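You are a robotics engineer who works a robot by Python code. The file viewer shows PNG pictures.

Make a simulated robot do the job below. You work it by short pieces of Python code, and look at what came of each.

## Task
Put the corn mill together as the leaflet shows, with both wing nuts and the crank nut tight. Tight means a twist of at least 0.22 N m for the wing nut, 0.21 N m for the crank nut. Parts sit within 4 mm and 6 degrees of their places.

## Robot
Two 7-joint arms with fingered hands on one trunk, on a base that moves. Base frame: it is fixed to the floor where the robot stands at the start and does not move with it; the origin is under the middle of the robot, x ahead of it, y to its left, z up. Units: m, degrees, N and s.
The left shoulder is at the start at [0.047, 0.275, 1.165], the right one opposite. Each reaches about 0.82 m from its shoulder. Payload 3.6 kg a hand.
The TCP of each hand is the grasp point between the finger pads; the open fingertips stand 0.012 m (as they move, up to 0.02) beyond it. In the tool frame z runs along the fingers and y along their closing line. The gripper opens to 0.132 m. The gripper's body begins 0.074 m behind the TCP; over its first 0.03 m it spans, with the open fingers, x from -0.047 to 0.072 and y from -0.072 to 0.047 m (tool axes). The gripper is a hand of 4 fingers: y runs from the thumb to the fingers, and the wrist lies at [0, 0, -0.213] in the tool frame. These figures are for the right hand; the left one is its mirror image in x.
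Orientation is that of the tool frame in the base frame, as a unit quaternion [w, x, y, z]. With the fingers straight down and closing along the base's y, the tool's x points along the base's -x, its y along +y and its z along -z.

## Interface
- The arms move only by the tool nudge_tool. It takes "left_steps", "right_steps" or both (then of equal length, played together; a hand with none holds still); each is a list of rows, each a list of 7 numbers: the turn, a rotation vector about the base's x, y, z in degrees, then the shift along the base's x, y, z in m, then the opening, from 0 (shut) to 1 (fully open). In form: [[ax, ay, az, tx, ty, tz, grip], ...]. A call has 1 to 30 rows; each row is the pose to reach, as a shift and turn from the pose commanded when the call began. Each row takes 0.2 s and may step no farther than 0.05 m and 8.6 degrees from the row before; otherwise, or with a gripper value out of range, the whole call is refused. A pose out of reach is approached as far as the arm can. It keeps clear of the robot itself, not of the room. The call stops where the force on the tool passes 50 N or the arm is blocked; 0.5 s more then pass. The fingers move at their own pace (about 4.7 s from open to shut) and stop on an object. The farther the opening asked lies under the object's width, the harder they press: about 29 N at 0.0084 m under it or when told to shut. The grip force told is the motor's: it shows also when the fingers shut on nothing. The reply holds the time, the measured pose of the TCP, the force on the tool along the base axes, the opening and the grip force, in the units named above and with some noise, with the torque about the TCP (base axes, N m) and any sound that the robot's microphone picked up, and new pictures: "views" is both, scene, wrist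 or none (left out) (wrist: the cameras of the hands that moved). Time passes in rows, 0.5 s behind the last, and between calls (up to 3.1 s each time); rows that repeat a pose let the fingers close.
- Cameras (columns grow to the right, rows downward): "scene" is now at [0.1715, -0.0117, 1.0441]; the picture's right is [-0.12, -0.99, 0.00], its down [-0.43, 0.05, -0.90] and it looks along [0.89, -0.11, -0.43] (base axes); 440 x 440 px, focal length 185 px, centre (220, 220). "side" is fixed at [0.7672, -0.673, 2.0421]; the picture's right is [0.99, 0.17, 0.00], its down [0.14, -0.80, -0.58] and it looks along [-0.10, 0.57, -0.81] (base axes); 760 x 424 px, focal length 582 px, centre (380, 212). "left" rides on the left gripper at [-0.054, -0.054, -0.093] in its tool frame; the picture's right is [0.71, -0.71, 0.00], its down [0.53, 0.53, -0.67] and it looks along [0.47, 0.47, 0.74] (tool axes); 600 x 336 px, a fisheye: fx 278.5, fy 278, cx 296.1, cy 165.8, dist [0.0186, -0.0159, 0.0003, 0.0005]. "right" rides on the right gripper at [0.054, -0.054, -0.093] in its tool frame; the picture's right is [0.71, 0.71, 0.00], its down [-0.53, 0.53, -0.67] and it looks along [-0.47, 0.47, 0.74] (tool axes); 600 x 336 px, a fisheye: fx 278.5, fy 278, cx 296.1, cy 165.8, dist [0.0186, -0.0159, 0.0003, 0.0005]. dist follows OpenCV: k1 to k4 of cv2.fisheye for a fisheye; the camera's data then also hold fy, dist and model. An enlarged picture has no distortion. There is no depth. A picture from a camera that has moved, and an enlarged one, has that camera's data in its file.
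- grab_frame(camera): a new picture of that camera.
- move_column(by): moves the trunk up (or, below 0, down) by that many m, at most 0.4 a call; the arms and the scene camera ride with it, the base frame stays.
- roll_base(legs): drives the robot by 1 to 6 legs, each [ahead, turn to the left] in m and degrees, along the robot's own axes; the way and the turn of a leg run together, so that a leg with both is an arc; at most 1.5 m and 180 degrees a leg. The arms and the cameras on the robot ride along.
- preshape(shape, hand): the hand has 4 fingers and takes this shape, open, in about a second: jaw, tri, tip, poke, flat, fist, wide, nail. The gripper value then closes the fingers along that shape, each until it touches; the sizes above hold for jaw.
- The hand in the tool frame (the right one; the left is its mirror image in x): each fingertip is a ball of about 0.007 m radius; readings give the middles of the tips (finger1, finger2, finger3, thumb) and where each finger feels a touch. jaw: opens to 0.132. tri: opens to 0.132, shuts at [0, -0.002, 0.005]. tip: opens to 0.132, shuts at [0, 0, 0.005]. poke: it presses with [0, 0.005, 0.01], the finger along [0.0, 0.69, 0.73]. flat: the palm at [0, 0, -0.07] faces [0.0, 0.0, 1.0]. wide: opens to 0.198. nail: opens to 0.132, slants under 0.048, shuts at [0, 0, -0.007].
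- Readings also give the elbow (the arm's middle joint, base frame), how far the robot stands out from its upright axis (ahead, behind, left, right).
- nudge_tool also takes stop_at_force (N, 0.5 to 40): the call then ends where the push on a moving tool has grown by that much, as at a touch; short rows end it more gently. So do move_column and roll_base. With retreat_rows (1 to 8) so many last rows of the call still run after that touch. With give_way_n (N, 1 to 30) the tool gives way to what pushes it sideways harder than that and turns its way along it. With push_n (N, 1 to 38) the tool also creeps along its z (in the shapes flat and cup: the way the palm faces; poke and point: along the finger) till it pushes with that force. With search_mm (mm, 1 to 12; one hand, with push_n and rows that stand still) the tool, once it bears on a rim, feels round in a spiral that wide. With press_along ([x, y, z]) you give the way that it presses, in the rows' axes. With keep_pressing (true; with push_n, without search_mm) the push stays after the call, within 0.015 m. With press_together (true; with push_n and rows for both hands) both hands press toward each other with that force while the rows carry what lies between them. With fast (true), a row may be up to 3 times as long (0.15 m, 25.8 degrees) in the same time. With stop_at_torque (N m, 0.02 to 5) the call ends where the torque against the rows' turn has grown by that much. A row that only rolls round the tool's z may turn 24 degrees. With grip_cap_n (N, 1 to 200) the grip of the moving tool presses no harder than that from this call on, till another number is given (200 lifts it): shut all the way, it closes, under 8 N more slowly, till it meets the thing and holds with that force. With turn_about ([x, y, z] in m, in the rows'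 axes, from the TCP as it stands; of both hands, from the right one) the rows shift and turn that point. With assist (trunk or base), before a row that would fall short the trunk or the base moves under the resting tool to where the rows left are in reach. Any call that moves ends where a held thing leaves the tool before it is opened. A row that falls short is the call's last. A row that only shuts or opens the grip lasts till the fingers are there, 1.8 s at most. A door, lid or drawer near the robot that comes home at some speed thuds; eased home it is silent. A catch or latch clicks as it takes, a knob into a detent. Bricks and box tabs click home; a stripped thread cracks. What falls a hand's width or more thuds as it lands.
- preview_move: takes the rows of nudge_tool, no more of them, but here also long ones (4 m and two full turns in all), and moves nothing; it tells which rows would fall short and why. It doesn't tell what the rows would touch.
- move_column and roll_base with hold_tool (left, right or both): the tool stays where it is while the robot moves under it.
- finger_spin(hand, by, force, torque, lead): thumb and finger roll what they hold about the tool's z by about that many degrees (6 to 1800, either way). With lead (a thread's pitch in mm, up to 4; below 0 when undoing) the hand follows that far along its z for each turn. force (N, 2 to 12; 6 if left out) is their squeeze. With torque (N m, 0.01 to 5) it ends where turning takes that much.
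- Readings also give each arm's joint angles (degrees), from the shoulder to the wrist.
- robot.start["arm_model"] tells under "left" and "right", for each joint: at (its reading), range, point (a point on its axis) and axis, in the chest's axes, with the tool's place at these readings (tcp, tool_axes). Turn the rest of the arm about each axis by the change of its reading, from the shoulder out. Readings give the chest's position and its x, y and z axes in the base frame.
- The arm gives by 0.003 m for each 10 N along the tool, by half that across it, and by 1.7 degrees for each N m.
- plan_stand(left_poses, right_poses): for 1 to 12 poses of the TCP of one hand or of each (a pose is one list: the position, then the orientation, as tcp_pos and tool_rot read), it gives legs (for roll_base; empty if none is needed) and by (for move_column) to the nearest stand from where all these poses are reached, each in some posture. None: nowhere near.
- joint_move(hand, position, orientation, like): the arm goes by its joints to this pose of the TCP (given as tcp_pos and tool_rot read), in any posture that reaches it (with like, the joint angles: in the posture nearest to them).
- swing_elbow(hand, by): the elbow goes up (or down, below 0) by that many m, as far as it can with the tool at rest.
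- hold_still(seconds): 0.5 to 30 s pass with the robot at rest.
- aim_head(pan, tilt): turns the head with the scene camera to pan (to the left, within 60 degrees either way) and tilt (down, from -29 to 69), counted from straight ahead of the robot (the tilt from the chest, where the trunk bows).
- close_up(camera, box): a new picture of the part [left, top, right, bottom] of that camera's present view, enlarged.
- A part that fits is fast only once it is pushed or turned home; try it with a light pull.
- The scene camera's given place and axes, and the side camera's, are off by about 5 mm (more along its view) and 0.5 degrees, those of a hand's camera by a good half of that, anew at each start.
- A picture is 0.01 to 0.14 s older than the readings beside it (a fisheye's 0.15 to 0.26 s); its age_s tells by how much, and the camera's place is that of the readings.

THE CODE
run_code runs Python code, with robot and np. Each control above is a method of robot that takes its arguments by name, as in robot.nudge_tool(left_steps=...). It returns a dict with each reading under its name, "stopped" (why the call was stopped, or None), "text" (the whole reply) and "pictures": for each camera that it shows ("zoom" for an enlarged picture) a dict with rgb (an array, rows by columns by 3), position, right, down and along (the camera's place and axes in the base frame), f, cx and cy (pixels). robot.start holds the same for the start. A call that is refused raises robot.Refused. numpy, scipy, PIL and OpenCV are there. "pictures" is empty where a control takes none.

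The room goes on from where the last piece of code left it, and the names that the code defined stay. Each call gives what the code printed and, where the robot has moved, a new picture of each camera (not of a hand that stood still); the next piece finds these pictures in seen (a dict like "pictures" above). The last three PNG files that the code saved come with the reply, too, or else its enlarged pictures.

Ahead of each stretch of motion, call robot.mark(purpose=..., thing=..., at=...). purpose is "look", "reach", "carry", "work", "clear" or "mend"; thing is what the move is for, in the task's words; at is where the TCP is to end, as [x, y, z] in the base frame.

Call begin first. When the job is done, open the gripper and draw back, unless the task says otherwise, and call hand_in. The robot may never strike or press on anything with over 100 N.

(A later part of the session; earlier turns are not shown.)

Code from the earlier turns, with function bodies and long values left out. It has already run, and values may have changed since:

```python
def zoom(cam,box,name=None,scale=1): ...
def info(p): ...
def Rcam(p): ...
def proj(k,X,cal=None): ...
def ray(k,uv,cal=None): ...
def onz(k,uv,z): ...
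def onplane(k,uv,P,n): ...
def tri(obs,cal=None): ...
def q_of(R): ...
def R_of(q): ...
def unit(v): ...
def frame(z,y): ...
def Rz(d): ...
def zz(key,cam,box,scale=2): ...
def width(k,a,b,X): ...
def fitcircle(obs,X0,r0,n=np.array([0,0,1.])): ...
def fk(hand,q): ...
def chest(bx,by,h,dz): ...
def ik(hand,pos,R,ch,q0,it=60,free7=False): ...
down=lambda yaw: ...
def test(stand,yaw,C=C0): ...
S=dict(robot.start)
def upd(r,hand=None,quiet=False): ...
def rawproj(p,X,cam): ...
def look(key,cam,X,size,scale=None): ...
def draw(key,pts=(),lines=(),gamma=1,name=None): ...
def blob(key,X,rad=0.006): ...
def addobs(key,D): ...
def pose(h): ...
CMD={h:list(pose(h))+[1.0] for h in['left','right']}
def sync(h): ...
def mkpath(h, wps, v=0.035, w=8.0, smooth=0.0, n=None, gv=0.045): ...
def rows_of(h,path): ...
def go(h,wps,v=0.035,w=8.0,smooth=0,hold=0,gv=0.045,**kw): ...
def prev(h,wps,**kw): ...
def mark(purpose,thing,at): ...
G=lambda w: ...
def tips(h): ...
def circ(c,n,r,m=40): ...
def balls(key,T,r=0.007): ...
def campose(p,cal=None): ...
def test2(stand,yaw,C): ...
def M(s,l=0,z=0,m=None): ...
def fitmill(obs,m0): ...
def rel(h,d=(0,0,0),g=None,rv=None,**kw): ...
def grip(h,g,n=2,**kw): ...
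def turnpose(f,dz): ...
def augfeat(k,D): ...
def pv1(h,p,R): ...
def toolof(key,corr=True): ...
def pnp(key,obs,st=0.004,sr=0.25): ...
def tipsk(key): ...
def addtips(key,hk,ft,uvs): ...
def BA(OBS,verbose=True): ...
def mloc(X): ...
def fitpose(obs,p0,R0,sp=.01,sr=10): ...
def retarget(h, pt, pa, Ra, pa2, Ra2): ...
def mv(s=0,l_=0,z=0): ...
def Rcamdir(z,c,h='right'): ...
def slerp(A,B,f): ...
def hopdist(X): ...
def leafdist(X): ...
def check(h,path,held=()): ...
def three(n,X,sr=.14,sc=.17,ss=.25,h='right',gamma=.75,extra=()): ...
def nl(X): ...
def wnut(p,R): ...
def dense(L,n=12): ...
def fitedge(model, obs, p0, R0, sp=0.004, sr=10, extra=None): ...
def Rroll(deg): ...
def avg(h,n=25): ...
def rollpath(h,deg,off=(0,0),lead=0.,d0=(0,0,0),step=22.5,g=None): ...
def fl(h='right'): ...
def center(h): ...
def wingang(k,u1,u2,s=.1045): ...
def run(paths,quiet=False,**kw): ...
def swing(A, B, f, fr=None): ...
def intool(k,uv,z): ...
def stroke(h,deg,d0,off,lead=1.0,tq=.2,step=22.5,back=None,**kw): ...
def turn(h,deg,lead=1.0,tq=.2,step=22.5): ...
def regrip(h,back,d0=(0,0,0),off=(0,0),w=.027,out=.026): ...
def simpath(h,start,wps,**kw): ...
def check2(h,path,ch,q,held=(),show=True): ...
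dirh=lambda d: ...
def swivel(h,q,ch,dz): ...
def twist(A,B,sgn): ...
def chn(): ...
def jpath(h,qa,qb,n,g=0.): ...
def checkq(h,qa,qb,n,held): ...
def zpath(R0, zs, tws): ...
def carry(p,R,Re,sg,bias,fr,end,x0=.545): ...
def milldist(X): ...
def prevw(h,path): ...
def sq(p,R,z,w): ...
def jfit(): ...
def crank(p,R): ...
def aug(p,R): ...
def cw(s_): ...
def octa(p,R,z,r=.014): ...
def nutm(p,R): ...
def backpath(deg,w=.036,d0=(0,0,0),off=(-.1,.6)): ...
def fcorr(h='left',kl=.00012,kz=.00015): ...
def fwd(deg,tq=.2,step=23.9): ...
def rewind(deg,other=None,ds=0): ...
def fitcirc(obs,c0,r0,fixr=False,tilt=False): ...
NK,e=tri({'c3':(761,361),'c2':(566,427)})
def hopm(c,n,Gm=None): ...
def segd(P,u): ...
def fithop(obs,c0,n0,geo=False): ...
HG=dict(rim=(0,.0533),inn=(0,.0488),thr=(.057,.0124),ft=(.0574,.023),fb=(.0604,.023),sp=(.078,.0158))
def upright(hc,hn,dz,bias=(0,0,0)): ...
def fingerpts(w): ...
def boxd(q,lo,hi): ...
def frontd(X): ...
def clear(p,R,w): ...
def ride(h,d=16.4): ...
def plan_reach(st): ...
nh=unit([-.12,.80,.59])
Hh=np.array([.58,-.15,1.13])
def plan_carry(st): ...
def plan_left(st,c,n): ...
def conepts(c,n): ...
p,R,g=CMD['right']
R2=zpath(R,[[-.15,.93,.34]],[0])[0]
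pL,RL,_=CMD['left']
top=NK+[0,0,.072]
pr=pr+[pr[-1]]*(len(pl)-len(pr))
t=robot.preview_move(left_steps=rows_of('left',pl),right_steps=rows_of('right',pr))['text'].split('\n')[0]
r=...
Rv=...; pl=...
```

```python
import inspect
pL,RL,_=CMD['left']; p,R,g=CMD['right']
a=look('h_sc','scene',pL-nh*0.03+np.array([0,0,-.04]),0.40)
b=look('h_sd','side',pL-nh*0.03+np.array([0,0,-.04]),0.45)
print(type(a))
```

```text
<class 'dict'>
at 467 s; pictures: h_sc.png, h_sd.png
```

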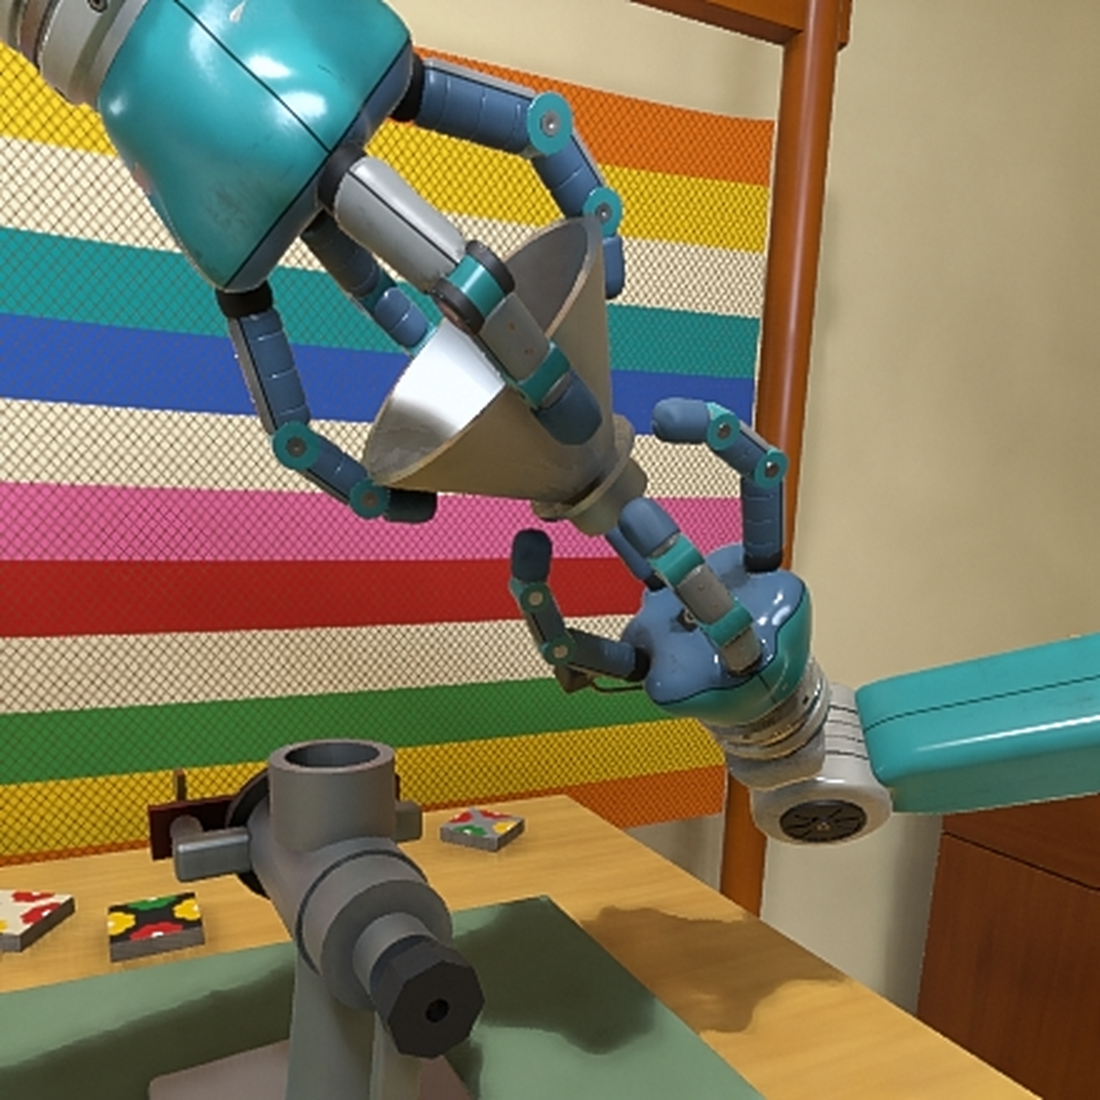

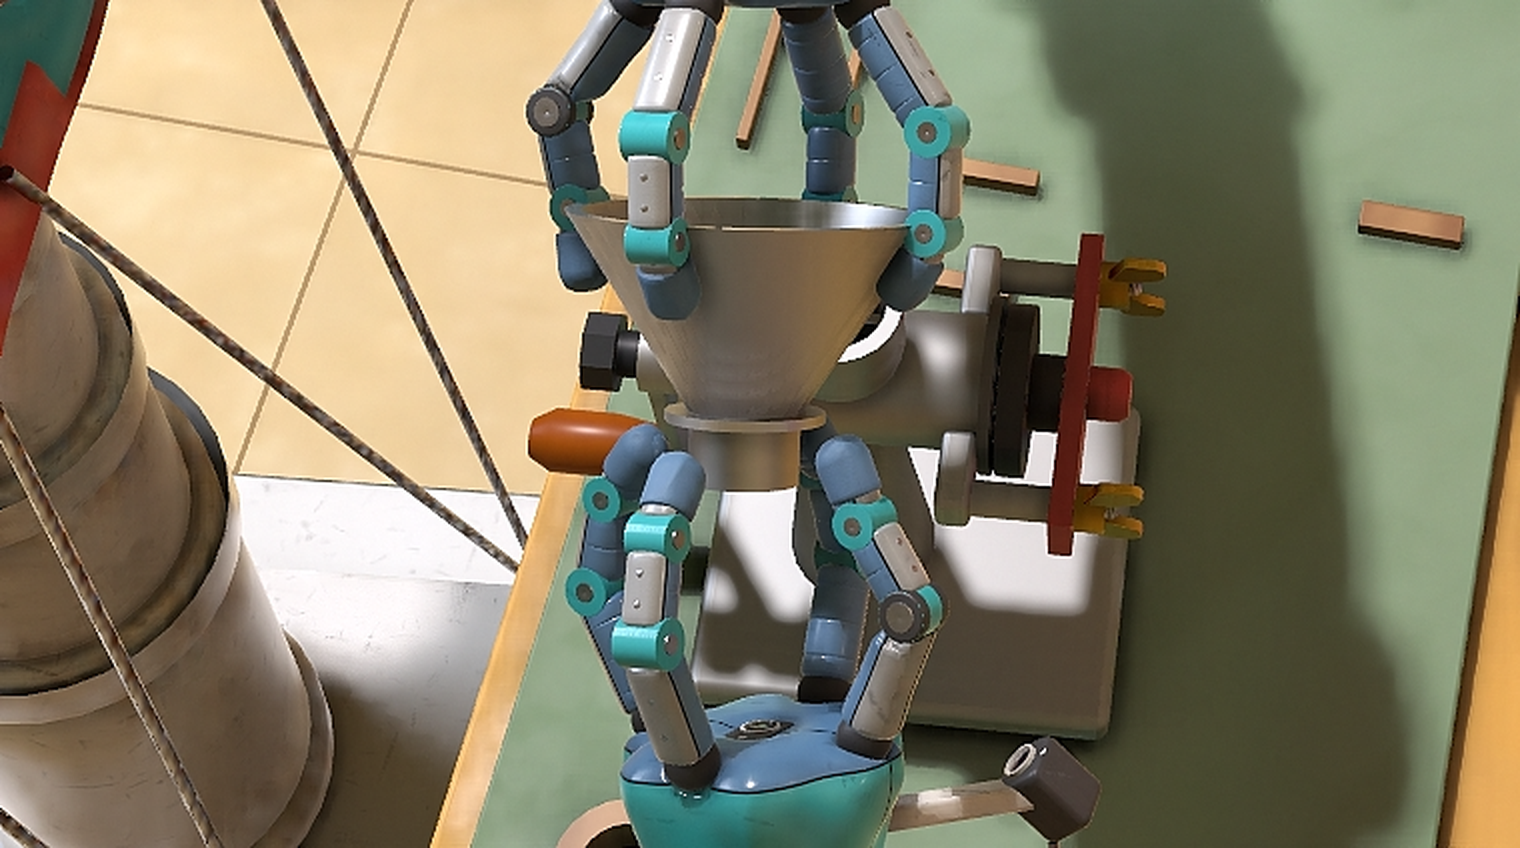

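```python
p,R,g=CMD['right']
pr=mkpath('right',[(p-nh*.04,R,g),([.61,-.31,1.03],zpath(R,[[-.15,.93,.34]],[0])[0],g)],v=.02,smooth=1)
print(len(pr)); prevw('right',pr)
```

```text
6
    every row is in reach
at 467 s; pictures: scene, side
```

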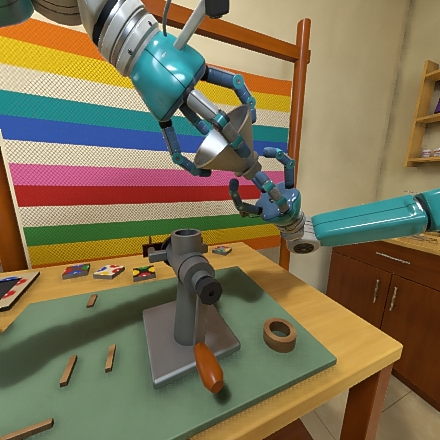

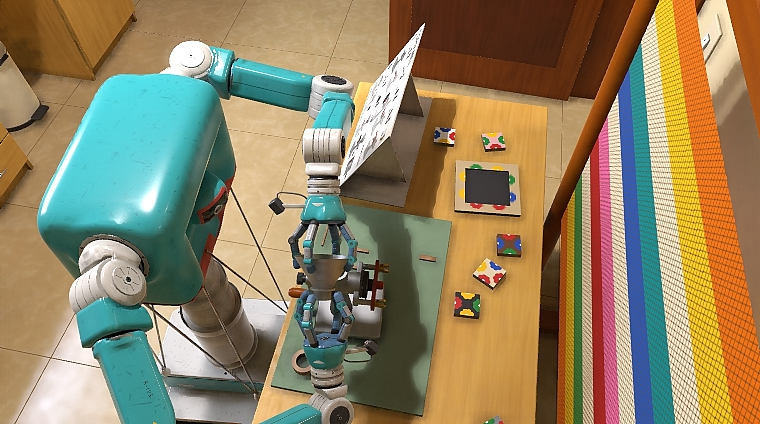

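```python
for w in pr: print(w[0], np.round((w[0]-p)@nh,4), np.round(np.linalg.norm(np.cross(w[0]-p,nh)),4))
mark('clear','hopper',[.61,-.31,1.03])
r=run({'right':pr})
print(S['left_width'],S['left_gripper_force'],S.get('left_touch'))
```

```text
[ 0.5912 -0.2252  1.0747] -0.0196 0.0
[ 0.594  -0.2413  1.064 ] -0.0391 0.001
[ 0.5976 -0.2581  1.0548] -0.0584 0.0039
[ 0.6017 -0.2754  1.0465] -0.0776 0.008
[ 0.6059 -0.2927  1.0383] -0.0968 0.012
[ 0.61 -0.31  1.03] -0.116 0.0161
right joints allow a turn about the tool's z of: [250.0, -170.0]
right pos [0.611, -0.3086, 1.0307] rot [0.664, -0.516, 0.257, 0.476] F [0.6, 0.6, 0.1] T [-0.01, 0.01, -0.04] w 0.0532 gf 0.1 q [41.1, 75.7, -63.2, 79.3, 17.5, 92.0, -55.4] elbow [0.386, -0.5524, 1.0932] {"right joints allow a turn about the tool's z of": [250.0, -170.0]}
0.0837 20.0 [[-0.0518, 0.0006, -0.0151], [0.0004, 0.0524, -0.0124], [0.0514, -0.0006, -0.0133], [-0.0001, -0.0508, -0.0153]]
at 468 s; pictures: scene, right, side
```

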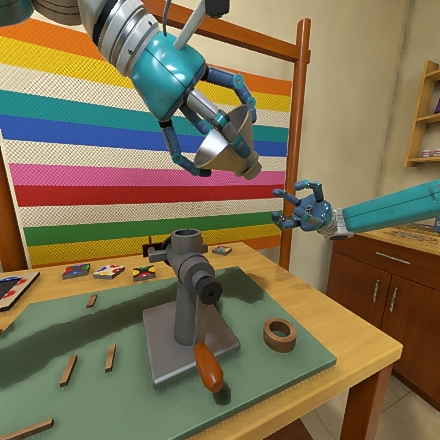

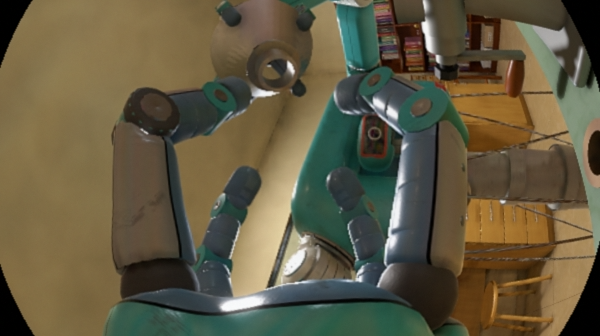

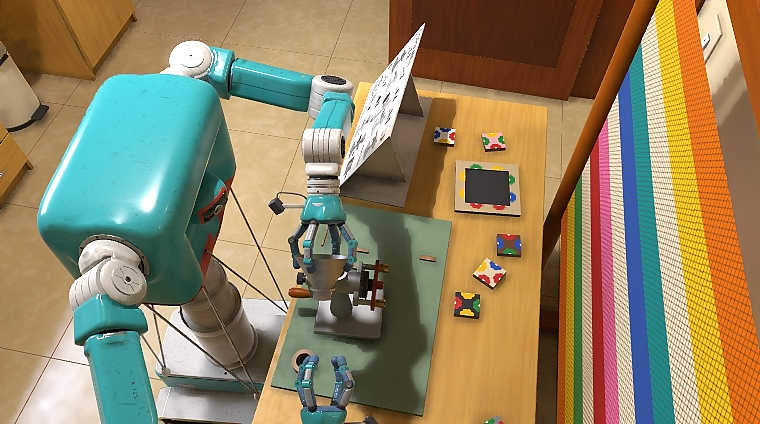

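```python
from scipy.spatial.transform import Rotation as Rot
pL,RL,_=CMD['left']
Rv=zpath(RL,[[0,0,-1]],[0])[0]
def q4(R):
    q=Rot.from_matrix(R).as_quat(); return [float(q[3]),float(q[0]),float(q[1]),float(q[2])]
print(Rv)
for zs in ([.046,.084],[.046,.10],[.046,.115]):
    r=robot.plan_stand(left_poses=[list(map(float,NK+[0,0,z]))+q4(Rv) for z in zs])
    print(zs,r['text'][:400])
```

```text
[[ 0.1977  0.9803 -0.    ]
 [ 0.9803 -0.1977  0.    ]
 [ 0.     -0.     -1.    ]]
[0.046, 0.084] legs: [[0.0, -15.0]]
by: 0.1
[0.046, 0.1] legs: [[0.0, -15.0]]
by: 0.1
[0.046, 0.115] legs: [[0.0, -15.0]]
by: 0.1
at 468 s; pictures: scene, side
```

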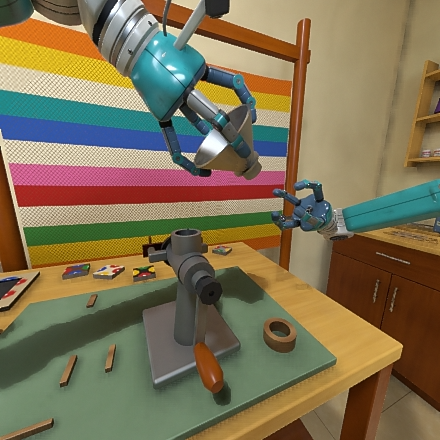

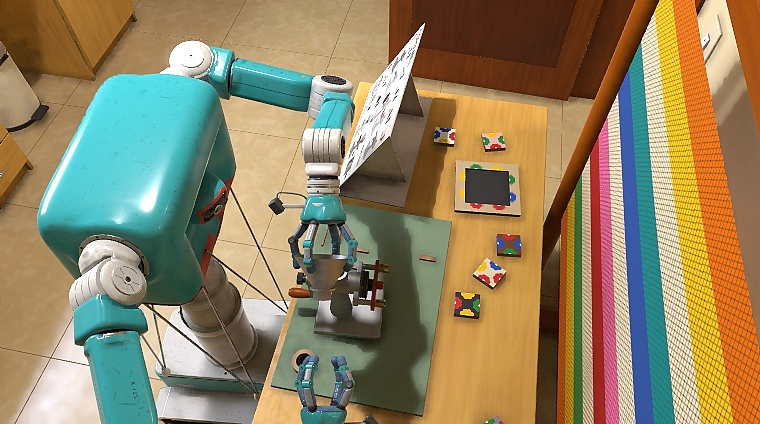

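```python
for z in (.046,.072,.10,.115):
    pa=mkpath('left',[(NK+[0,0,max(z,.084)+.001],Rv,0),(NK+[0,0,z],Rv,0)],v=.012,w=6,smooth=1)
    print(z,len(pa)); prevw('left',pa)
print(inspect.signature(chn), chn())
```

```text
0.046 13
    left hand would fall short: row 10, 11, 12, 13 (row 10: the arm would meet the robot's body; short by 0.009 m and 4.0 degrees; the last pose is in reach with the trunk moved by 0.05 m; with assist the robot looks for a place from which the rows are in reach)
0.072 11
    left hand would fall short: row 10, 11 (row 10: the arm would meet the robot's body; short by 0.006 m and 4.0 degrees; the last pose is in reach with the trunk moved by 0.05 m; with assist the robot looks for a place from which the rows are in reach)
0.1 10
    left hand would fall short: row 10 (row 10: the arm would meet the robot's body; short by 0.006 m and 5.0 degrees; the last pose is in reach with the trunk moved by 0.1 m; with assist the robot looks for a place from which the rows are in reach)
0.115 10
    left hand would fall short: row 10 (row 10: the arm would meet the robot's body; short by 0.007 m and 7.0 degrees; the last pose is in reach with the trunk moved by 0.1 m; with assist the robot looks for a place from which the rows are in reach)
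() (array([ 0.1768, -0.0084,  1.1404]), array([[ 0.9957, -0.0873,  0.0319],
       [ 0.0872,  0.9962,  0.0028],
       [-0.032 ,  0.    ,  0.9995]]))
at 468 s; pictures: scene, side
```

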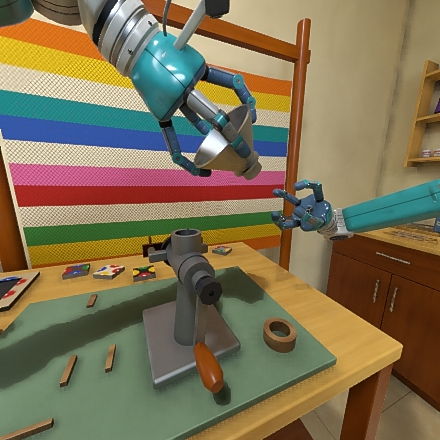

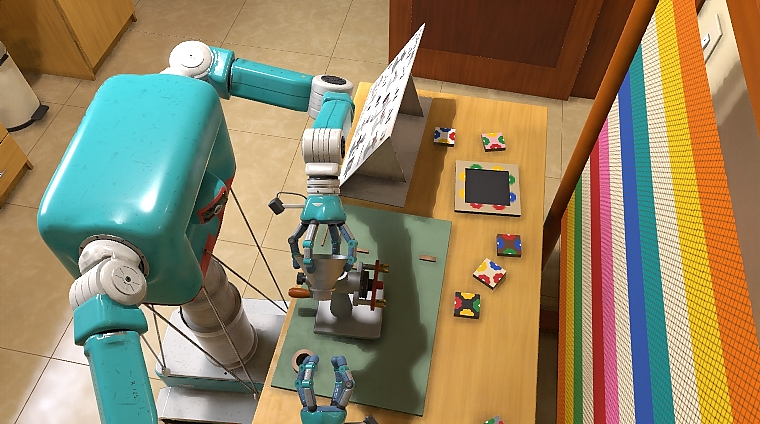

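```python
mark('mend','hopper',list(map(float,CMD['left'][0])))
r=robot.move_column(by=.13,hold_tool='both')
upd(r,None)
print(r['stopped'])
print(S['left_tcp_pos'],S['left_joint angles'],S['left_elbow'],S['right_tcp_pos'],S['chest position'],S['left_width'],S.get('left_touch'))
```

```text
left pos [0.5806, -0.1603, 1.1207] rot [0.388, 0.69, 0.566, -0.231] F [0.1, 0.0, 0.1] T [0.0, 0.02, 0.0] w 0.0832 gf 19.4 q [67.5, 11.9, -55.1, 93.4, -111.3, 54.6, -112.4] elbow [0.4759, 0.2762, 1.1697] {'left_touch': [[-0.0524, 0.0017, -0.0151], [0.0002, 0.0543, -0.0131], [0.052, 0.0002, -0.0123], [-0.0001, -0.0502, -0.0146]]}
right pos [0.6111, -0.3073, 1.0296] rot [0.664, -0.516, 0.256, 0.477] F [0.2, 0.4, -0.1] T [0.0, -0.03, -0.03] w 0.0532 gf 0.2 q [37.1, 55.8, -67.9, 51.6, 10.2, 104.8, -62.5] elbow [0.4108, -0.4969, 1.1359] {}
None
[0.5806, -0.1603, 1.1207] [67.5, 11.9, -55.1, 93.4, -111.3, 54.6, -112.4] [0.4759, 0.2762, 1.1697] [0.6111, -0.3073, 1.0296] [0.1707, -0.0094, 1.2726] 0.0832 [[-0.0524, 0.0017, -0.0151], [0.0002, 0.0543, -0.0131], [0.052, 0.0002, -0.0123], [-0.0001, -0.0502, -0.0146]]
at 471 s; pictures: scene, side
```

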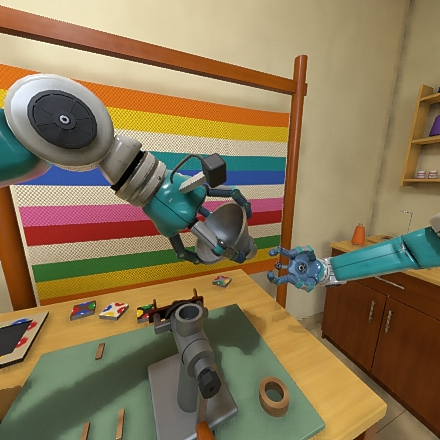

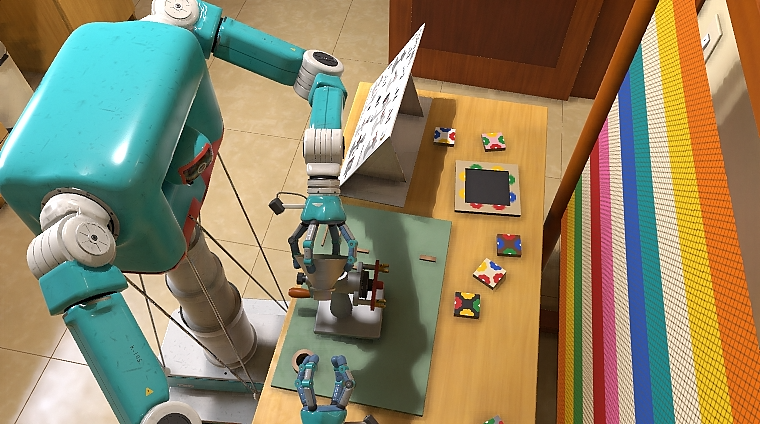

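```python
print(CMD['left'][0],CMD['right'][0])
sync('left'); sync('right')
print(CMD)
CMD['left'][2]=0
pL,RL,_=CMD['left']
Rv=zpath(RL,[[0,0,-1]],[0])[0]
top=NK+[0,0,.072]
pa=mkpath('left',[(pL+nh*.008,RL,0),(top+[0,0,.012],Rv,0),(top,Rv,0)],v=.012,w=6,smooth=1)
print(len(pa)); prevw('left',pa)
pb=pa+[(NK+[0,0,z],Rv,0) for z in (.06,.046,.06,.08,.10,.115)]
prevw('left',pb)
for w in pa:
    e=w[0]+w[1][:,2]*.064
    print(w[0], 'spigot end', e-NK)
```

```text
[ 0.5817 -0.1582  1.1221] [ 0.61 -0.31  1.03]
{'left': [array([ 0.5806, -0.1603,  1.1207]), array([[ 0.2528,  0.96  ,  0.1204],
       [ 0.6016, -0.0585, -0.7966],
       [-0.7577,  0.2738, -0.5923]]), 0], 'right': [array([ 0.6111, -0.3073,  1.0296]), array([[ 0.414 , -0.8975, -0.1523],
       [ 0.3692,  0.0126,  0.9293],
       [-0.8321, -0.4409,  0.3366]]), np.float64(0.3939393939393939)]}
11
    every row is in reach
    every row is in reach
[ 0.5803 -0.1528  1.1219] spigot end [ 0.0005 -0.1016  0.0865]
[ 0.5807 -0.1464  1.119 ] spigot end [ 0.0003 -0.0911  0.0788]
[ 0.5816 -0.1407  1.1141] spigot end [ 0.0004 -0.0807  0.0694]
[ 0.5824 -0.135   1.1092] spigot end [ 0.0005 -0.0699  0.0606]
[ 0.5832 -0.1293  1.1042] spigot end [ 0.0005 -0.0588  0.0523]
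[ 0.584  -0.1236  1.0993] spigot end [ 0.0004 -0.0473  0.0445]
[ 0.5849 -0.1179  1.0944] spigot end [ 0.0004 -0.0356  0.0374]
[ 0.5857 -0.1122  1.0895] spigot end [ 0.0003 -0.0237  0.0309]
[ 0.5865 -0.1065  1.0845] spigot end [ 0.0001 -0.0117  0.025 ]
[ 0.5871 -0.1023  1.0778] spigot end [-0.0002 -0.0014  0.018 ]
[ 0.5873 -0.1009  1.0678] spigot end [0.    0.    0.008]
at 471 s; pictures: scene, side
```

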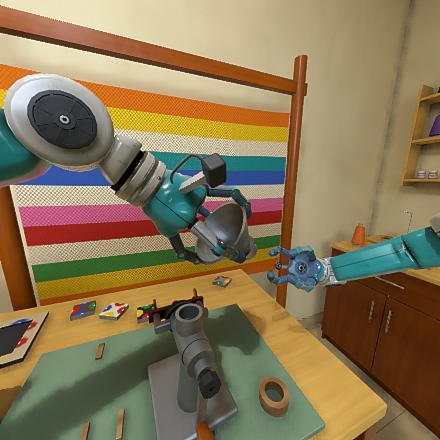

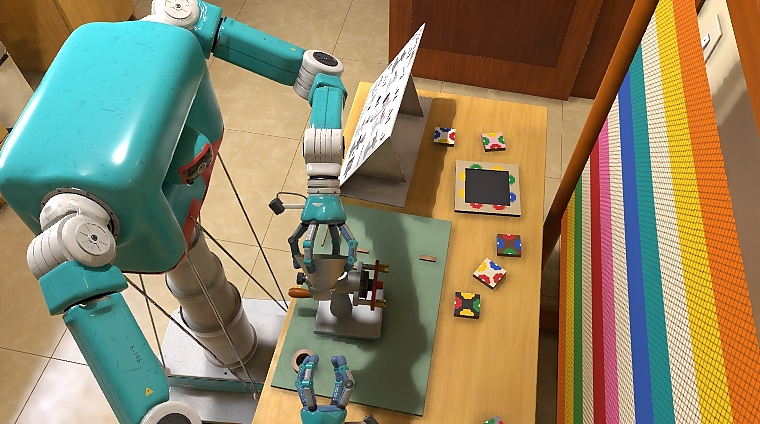

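```python
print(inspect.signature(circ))
a=look('nk_sc','scene',NK,0.12)
draw('nk_sc',lines=[circ(NK,[0,0,1],.016),circ(NK,[0,0,1],.0225)])
print(a['position'],a['f'])
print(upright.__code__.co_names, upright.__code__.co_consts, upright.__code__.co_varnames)
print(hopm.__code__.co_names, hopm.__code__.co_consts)
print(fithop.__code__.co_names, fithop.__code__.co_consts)
```

```text
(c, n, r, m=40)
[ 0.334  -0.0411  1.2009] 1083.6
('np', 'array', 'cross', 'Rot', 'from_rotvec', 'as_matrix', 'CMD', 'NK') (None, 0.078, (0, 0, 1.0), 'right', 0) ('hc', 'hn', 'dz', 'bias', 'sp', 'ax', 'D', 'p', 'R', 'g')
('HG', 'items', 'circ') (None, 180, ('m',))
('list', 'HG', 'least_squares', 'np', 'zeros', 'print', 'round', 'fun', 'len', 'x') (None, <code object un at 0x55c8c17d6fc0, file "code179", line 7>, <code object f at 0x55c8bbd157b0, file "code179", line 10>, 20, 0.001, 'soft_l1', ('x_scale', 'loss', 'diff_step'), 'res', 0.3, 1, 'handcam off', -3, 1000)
at 471 s; pictures: nk_sc.png
```

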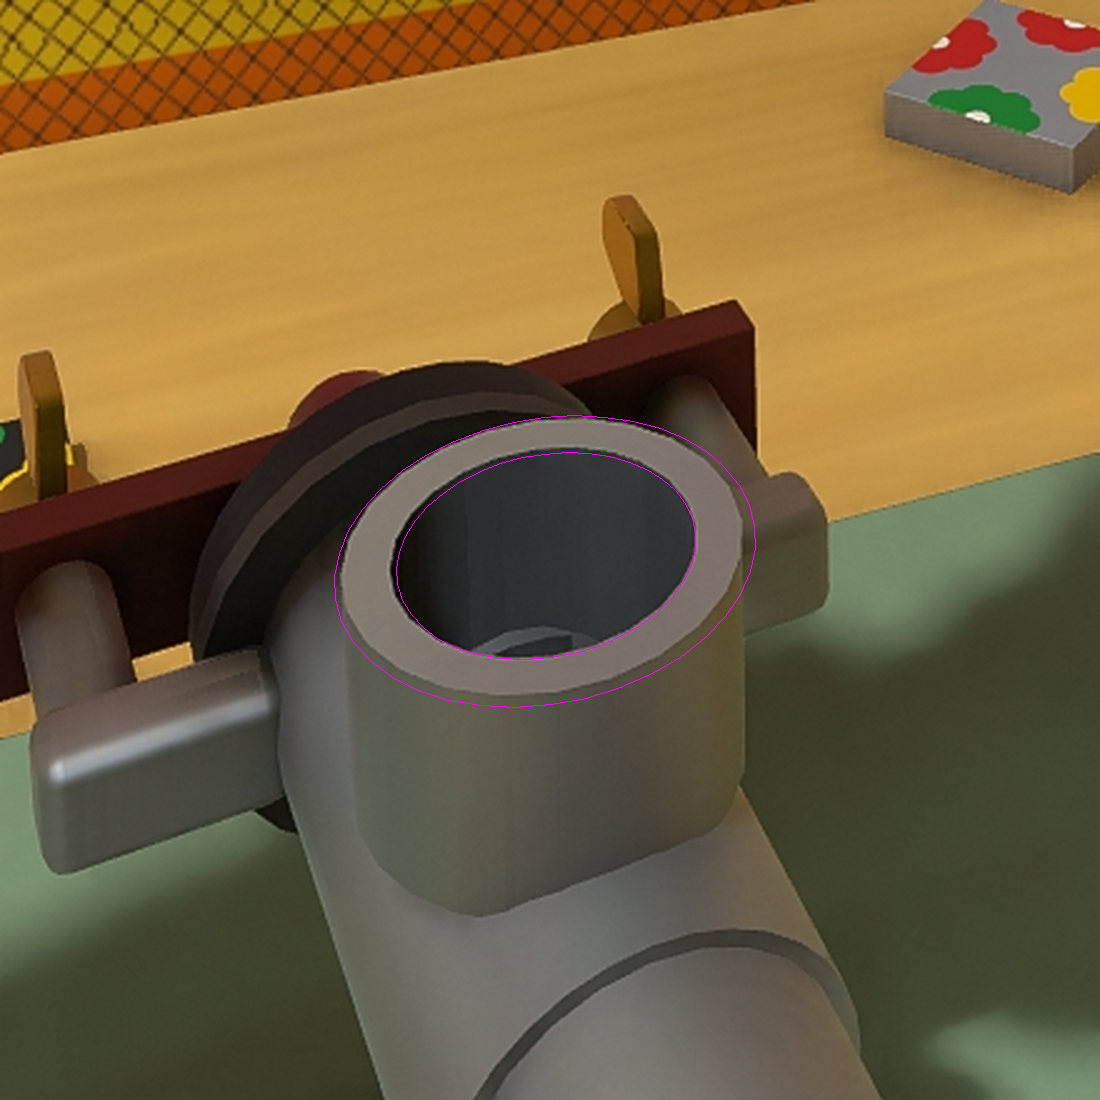

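```python
mark('mend','hopper',list(map(float,top)))
r=run({'left':pa})
print(r['stopped'])
hc=CMD['left'][0]+np.array([0,0,.014]); hn=np.array([0,0,1.])
look('h1','scene',NK+[0,0,.04],0.17)
look('h2','side',NK+[0,0,.06],0.26)
draw('h1',lines=hopm(hc,hn)+[circ(NK,[0,0,1],.0214)])
draw('h2',lines=hopm(hc,hn))
print(HG)
```

```text
left joints allow a turn about the tool's z of: [50.0, -260.0]
left pos [0.5868, -0.0995, 1.0699] rot [0.001, 0.774, 0.633, 0.0] F [0.2, -0.1, 0.2] T [0.0, -0.02, 0.0] w 0.0831 gf 20.1 q [91.8, -1.0, -68.3, 62.2, -95.8, 92.4, -116.5] elbow [0.4819, 0.171, 1.2745] {'left_touch': [[-0.0518, 0.0014, -0.015], [0.0005, 0.054, -0.0129], [0.0528, 0.0003, -0.0128], [0.0002, -0.0496, -0.0149]], "left joints allow a turn about the tool's z of": [50.0, -260.0]}
None
Traceback (most recent call last):
  File "code214", line 7, in <module>
    draw('h1',lines=hopm(hc,hn)+[circ(NK,[0,0,1],.0214)])
                    ~~~~~~~~~~~^~~~~~~~~~~~~~~~~~~~~~~~~
TypeError: unsupported operand type(s) for +: 'dict' and 'list'
at 474 s; pictures: scene, left, side, h1.png, h2.png
```

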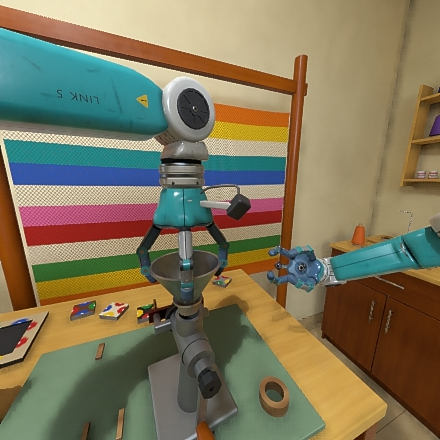

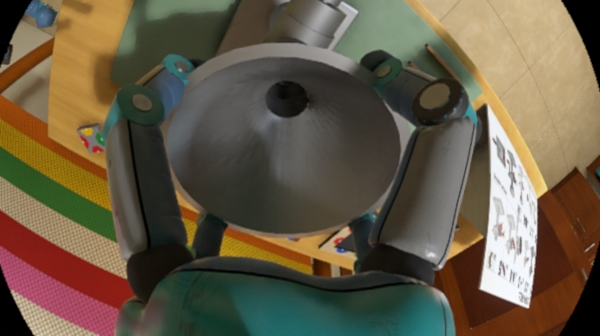

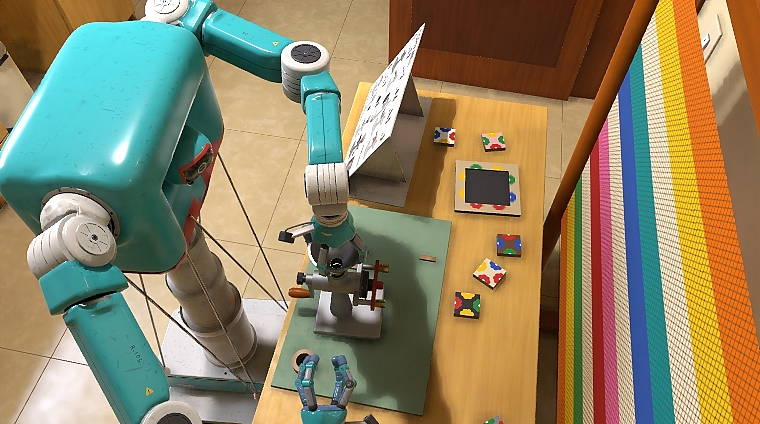

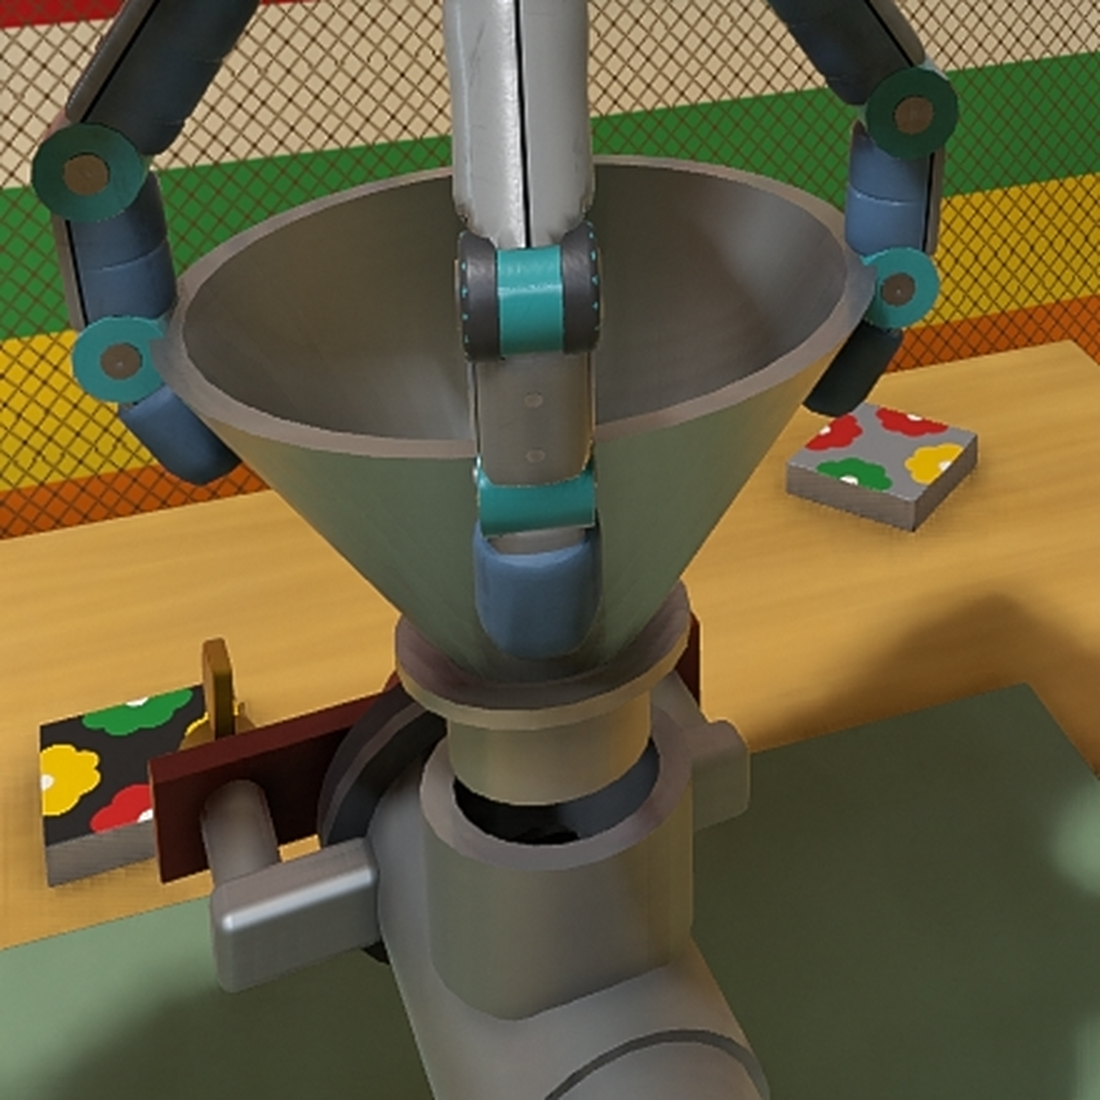

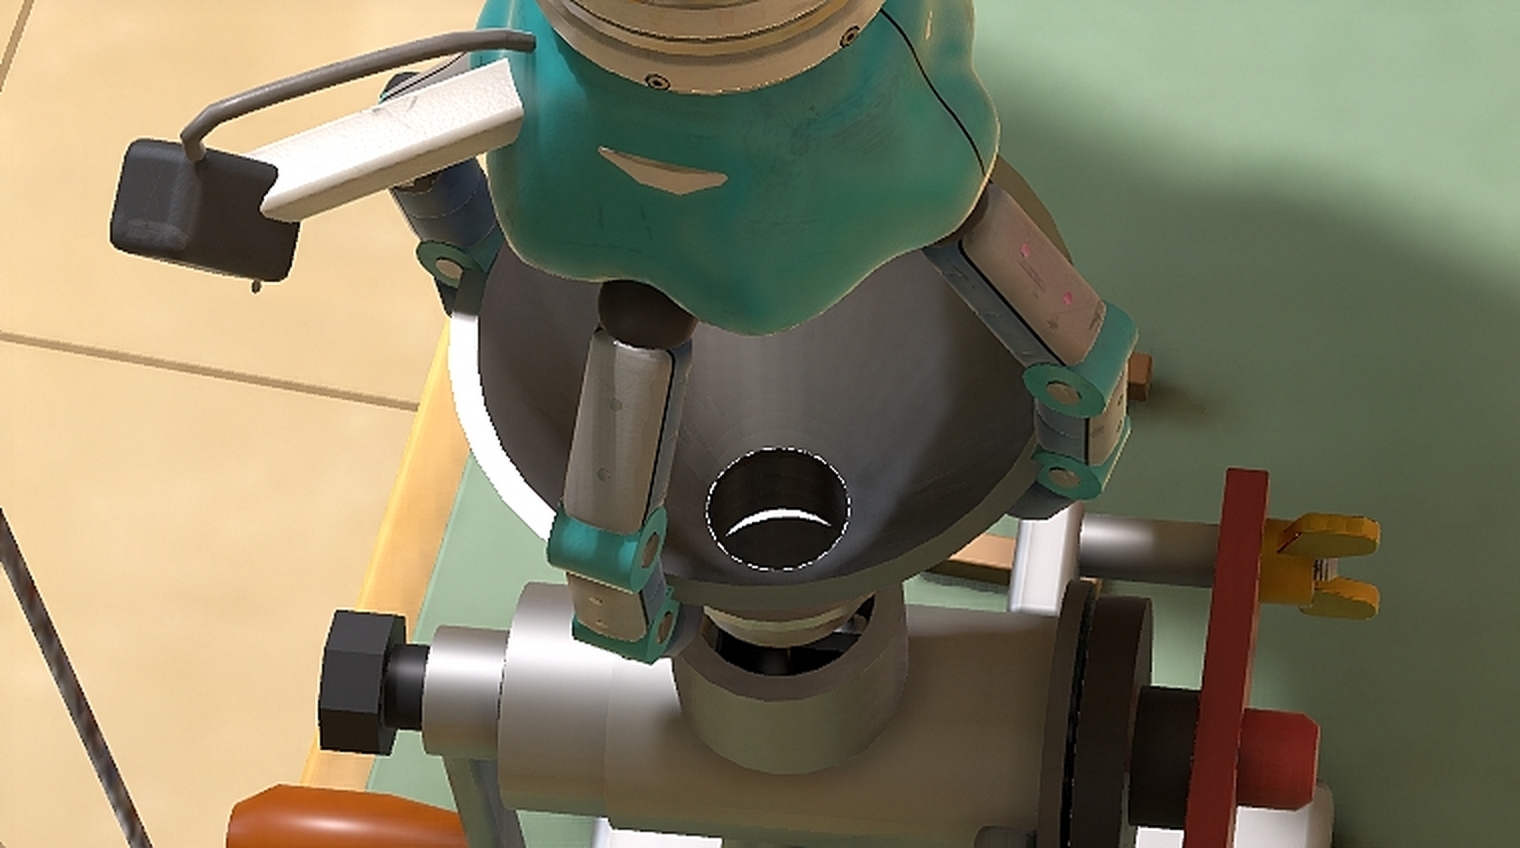

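```python
print(HG)
obs=[('h1','rim',uv) for uv in [(300,447),(400,457),(230,424),(700,420),(800,366),(700,163),(800,199),(400,176),(300,207),(220,250)]]
obs+=[('h1','inn',uv) for uv in [(183,335),(300,423),(400,439),(700,403),(800,346),(847,272),(700,175),(400,186)]]
obs+=[('h1','ft',uv) for uv in [(396,645),(520,709),(600,696),(690,607)]]
obs+=[('h1','fb',uv) for uv in [(520,727),(600,715),(440,713)]]
obs+=[('h1','sp',uv) for uv in [(535,804),(480,793),(600,793),(635,768)]]
obs+=[('h2','rim',uv) for uv in [(448,360),(470,447),(520,516),(760,613),(860,597),(950,554),(1010,495),(1050,215)]]
obs+=[('h2','inn',uv) for uv in [(478,350),(505,450),(760,587),(860,571),(950,523)]]
obs+=[('h2','thr',uv) for uv in [(707,510),(851,506),(780,447),(778,570)]]
obs+=[('h2','sp',uv) for uv in [(785,647),(740,638),(830,635)]]
res=fithop(obs,hc,hn)
print(res)
hc1,hn1=res[0],res[1]
print('spigot end - NK (mm)',(hc1-hn1*.078-NK)*1000,'tilt',np.degrees(hn1[:2]))
for k in ('h1','h2'):
    draw(k,lines=list(hopm(hc1,hn1).values())+[circ(NK,[0,0,1],.0214),circ(NK,[0,0,1],.016)])
```

```text
{'rim': (0, 0.0533), 'inn': (0, 0.0488), 'thr': (0.057, 0.0124), 'ft': (0.0574, 0.023), 'fb': (0.0604, 0.023), 'sp': (0.078, 0.0158)}
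res [0.1 0.1 0.2 0.4 0.7 0.4 1.6 0.3 0.5 0.9 0.1 0.1 0.  0.8 0.1 0.1 0.6 0.4
 0.4 0.8 0.4 0.1 0.8 0.4 0.7 0.1 0.2 0.6 0.6 0.3 0.2 0.1 0.3 0.  0.4 1.5
 0.4 0.2 0.3 0.  0.1 0.6 0.  0.4 0.3 0.1 0.  0.2 0.2] handcam off [0. 0. 0.]
(array([ 0.589 , -0.0989,  1.0813]), array([0.0232, 0.012 , 0.9997]), {'rim': (0, np.float64(0.05328519217280492)), 'inn': (0, np.float64(0.04876824186176471)), 'thr': (np.float64(0.05699553234325115), np.float64(0.01240960607857588)), 'ft': (np.float64(0.0573863568390363), np.float64(0.022979752637590417)), 'fb': (np.float64(0.06037961758707018), np.float64(0.022982924131125924)), 'sp': (np.float64(0.07800393019720155), np.float64(0.01580366341873868))})
spigot end - NK (mm) [-0.1151  1.0626  7.5266] tilt [1.3295 0.6896]
at 474 s; pictures: h1.png, h2.png
```

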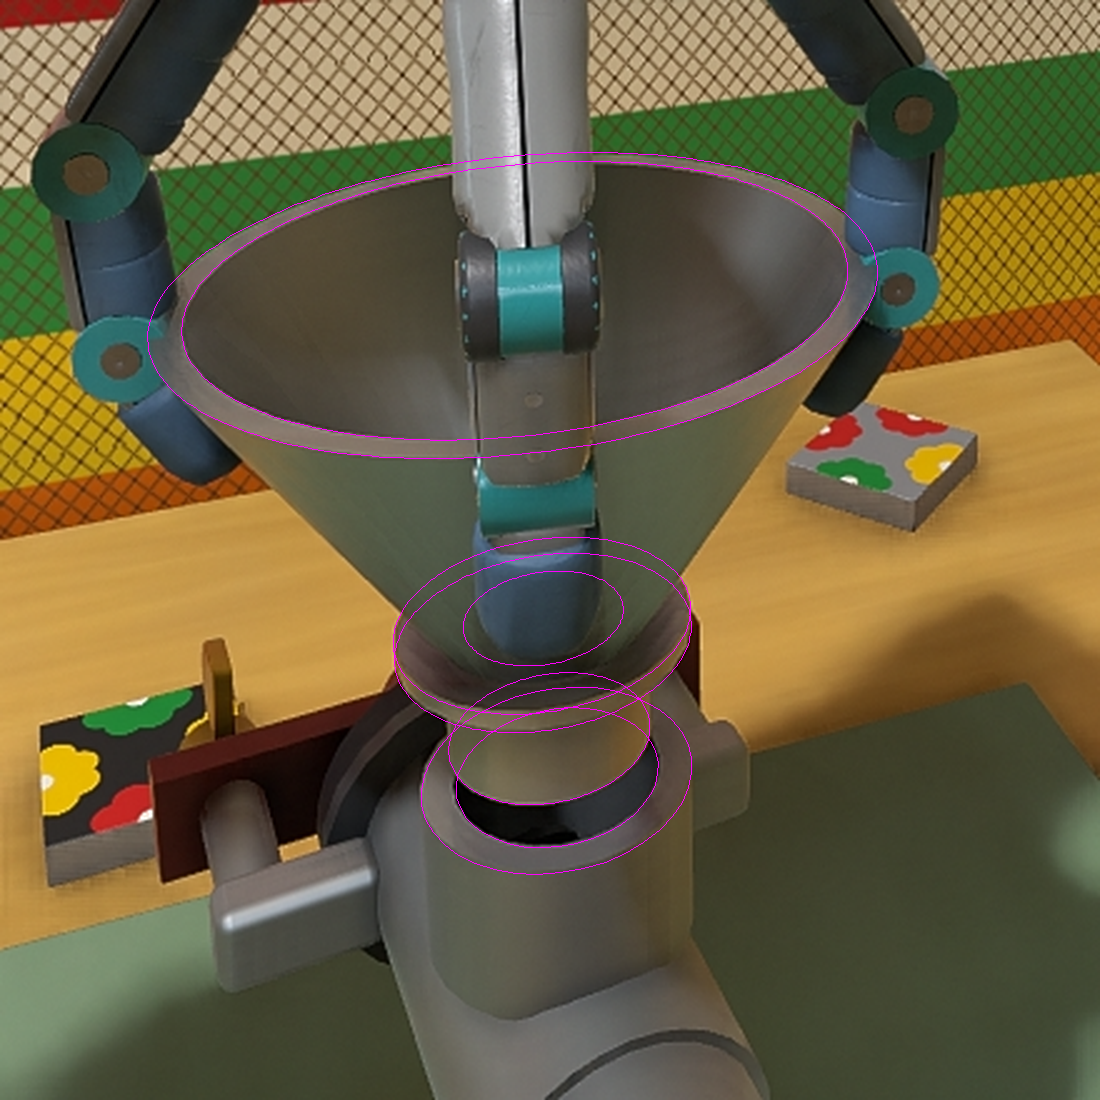

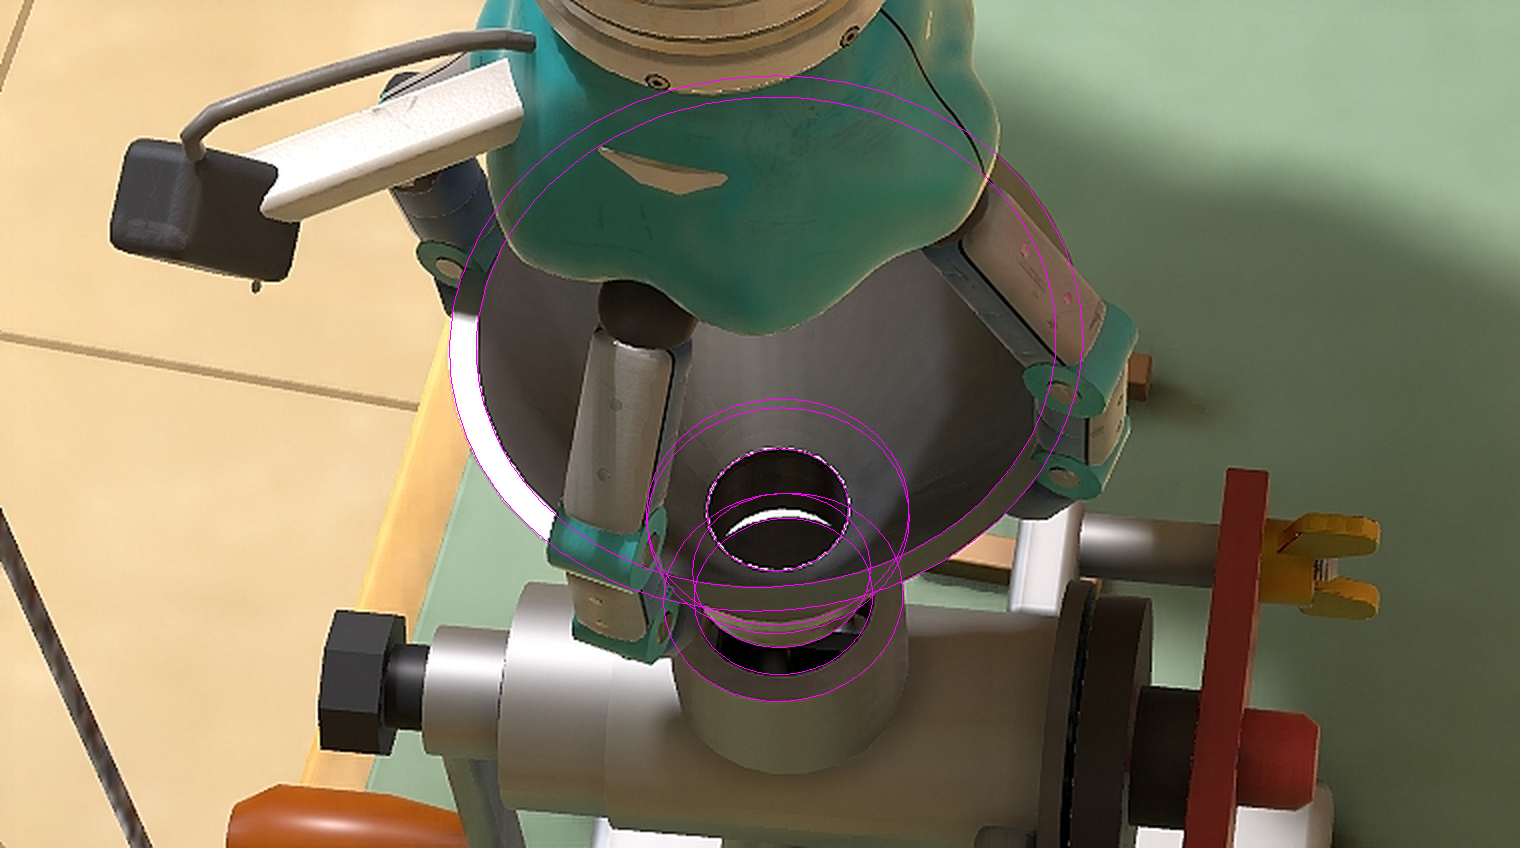

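```python
def uprightL(hc,hn,dz,bias=(0,0,0),base=None):
    sp=hc-hn*.078
    ax=np.cross(hn,[0,0,1.]); D=Rot.from_rotvec(ax).as_matrix()
    p,R,g=base if base is not None else CMD['left']
    return (NK+np.array(bias)+[0,0,dz]+D@(p-sp), D@R, g)
B0=[CMD['left'][0].copy(),CMD['left'][1].copy(),0]
bias=(.0004,.0001,0)
pth=[uprightL(hc1,hn1,dz,bias,B0) for dz in (.005,.003,.0015,0,-.0015,-.003,-.006,-.009,-.012,-.015,-.017,-.018,-.019,-.020)]
print(pth[0][0],pth[-1][0])
prevw('left',pth)
mark('mend','hopper',list(map(float,pth[-3][0])))
r=run({'left':pth},stop_at_force=4)
print(r['stopped'], CMD['left'][0], (CMD['left'][0]-pth[3][0])*1000)
look('h1','scene',NK+[0,0,.03],0.17)
look('h2','side',NK+[0,0,.05],0.26)
```

```text
[ 0.5863 -0.1027  1.0653] [ 0.5863 -0.1027  1.0403]
    every row is in reach
left joints allow a turn about the tool's z of: [50.0, -200.0]
left pos [0.5861, -0.1012, 1.043] rot [0.005, 0.774, 0.633, 0.012] F [0.3, -1.3, 3.2] T [0.04, -0.02, -0.01] w 0.0832 gf 20.2 q [90.0, -2.1, -70.9, 62.4, -98.0, 89.9, -115.7] elbow [0.4811, 0.17, 1.2625] {'left_touch': [[-0.0521, 0.0006, -0.0148], [-0.0001, 0.0545, -0.0138], [0.0521, 0.0003, -0.014], [-0.0002, -0.0498, -0.0158]], "left joints allow a turn about the tool's z of": [50.0, -200.0]}
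None [ 0.5863 -0.1027  1.0403] [  0.   0. -20.]
at 477 s; pictures: scene, left, side, h1.png, h2.png
```

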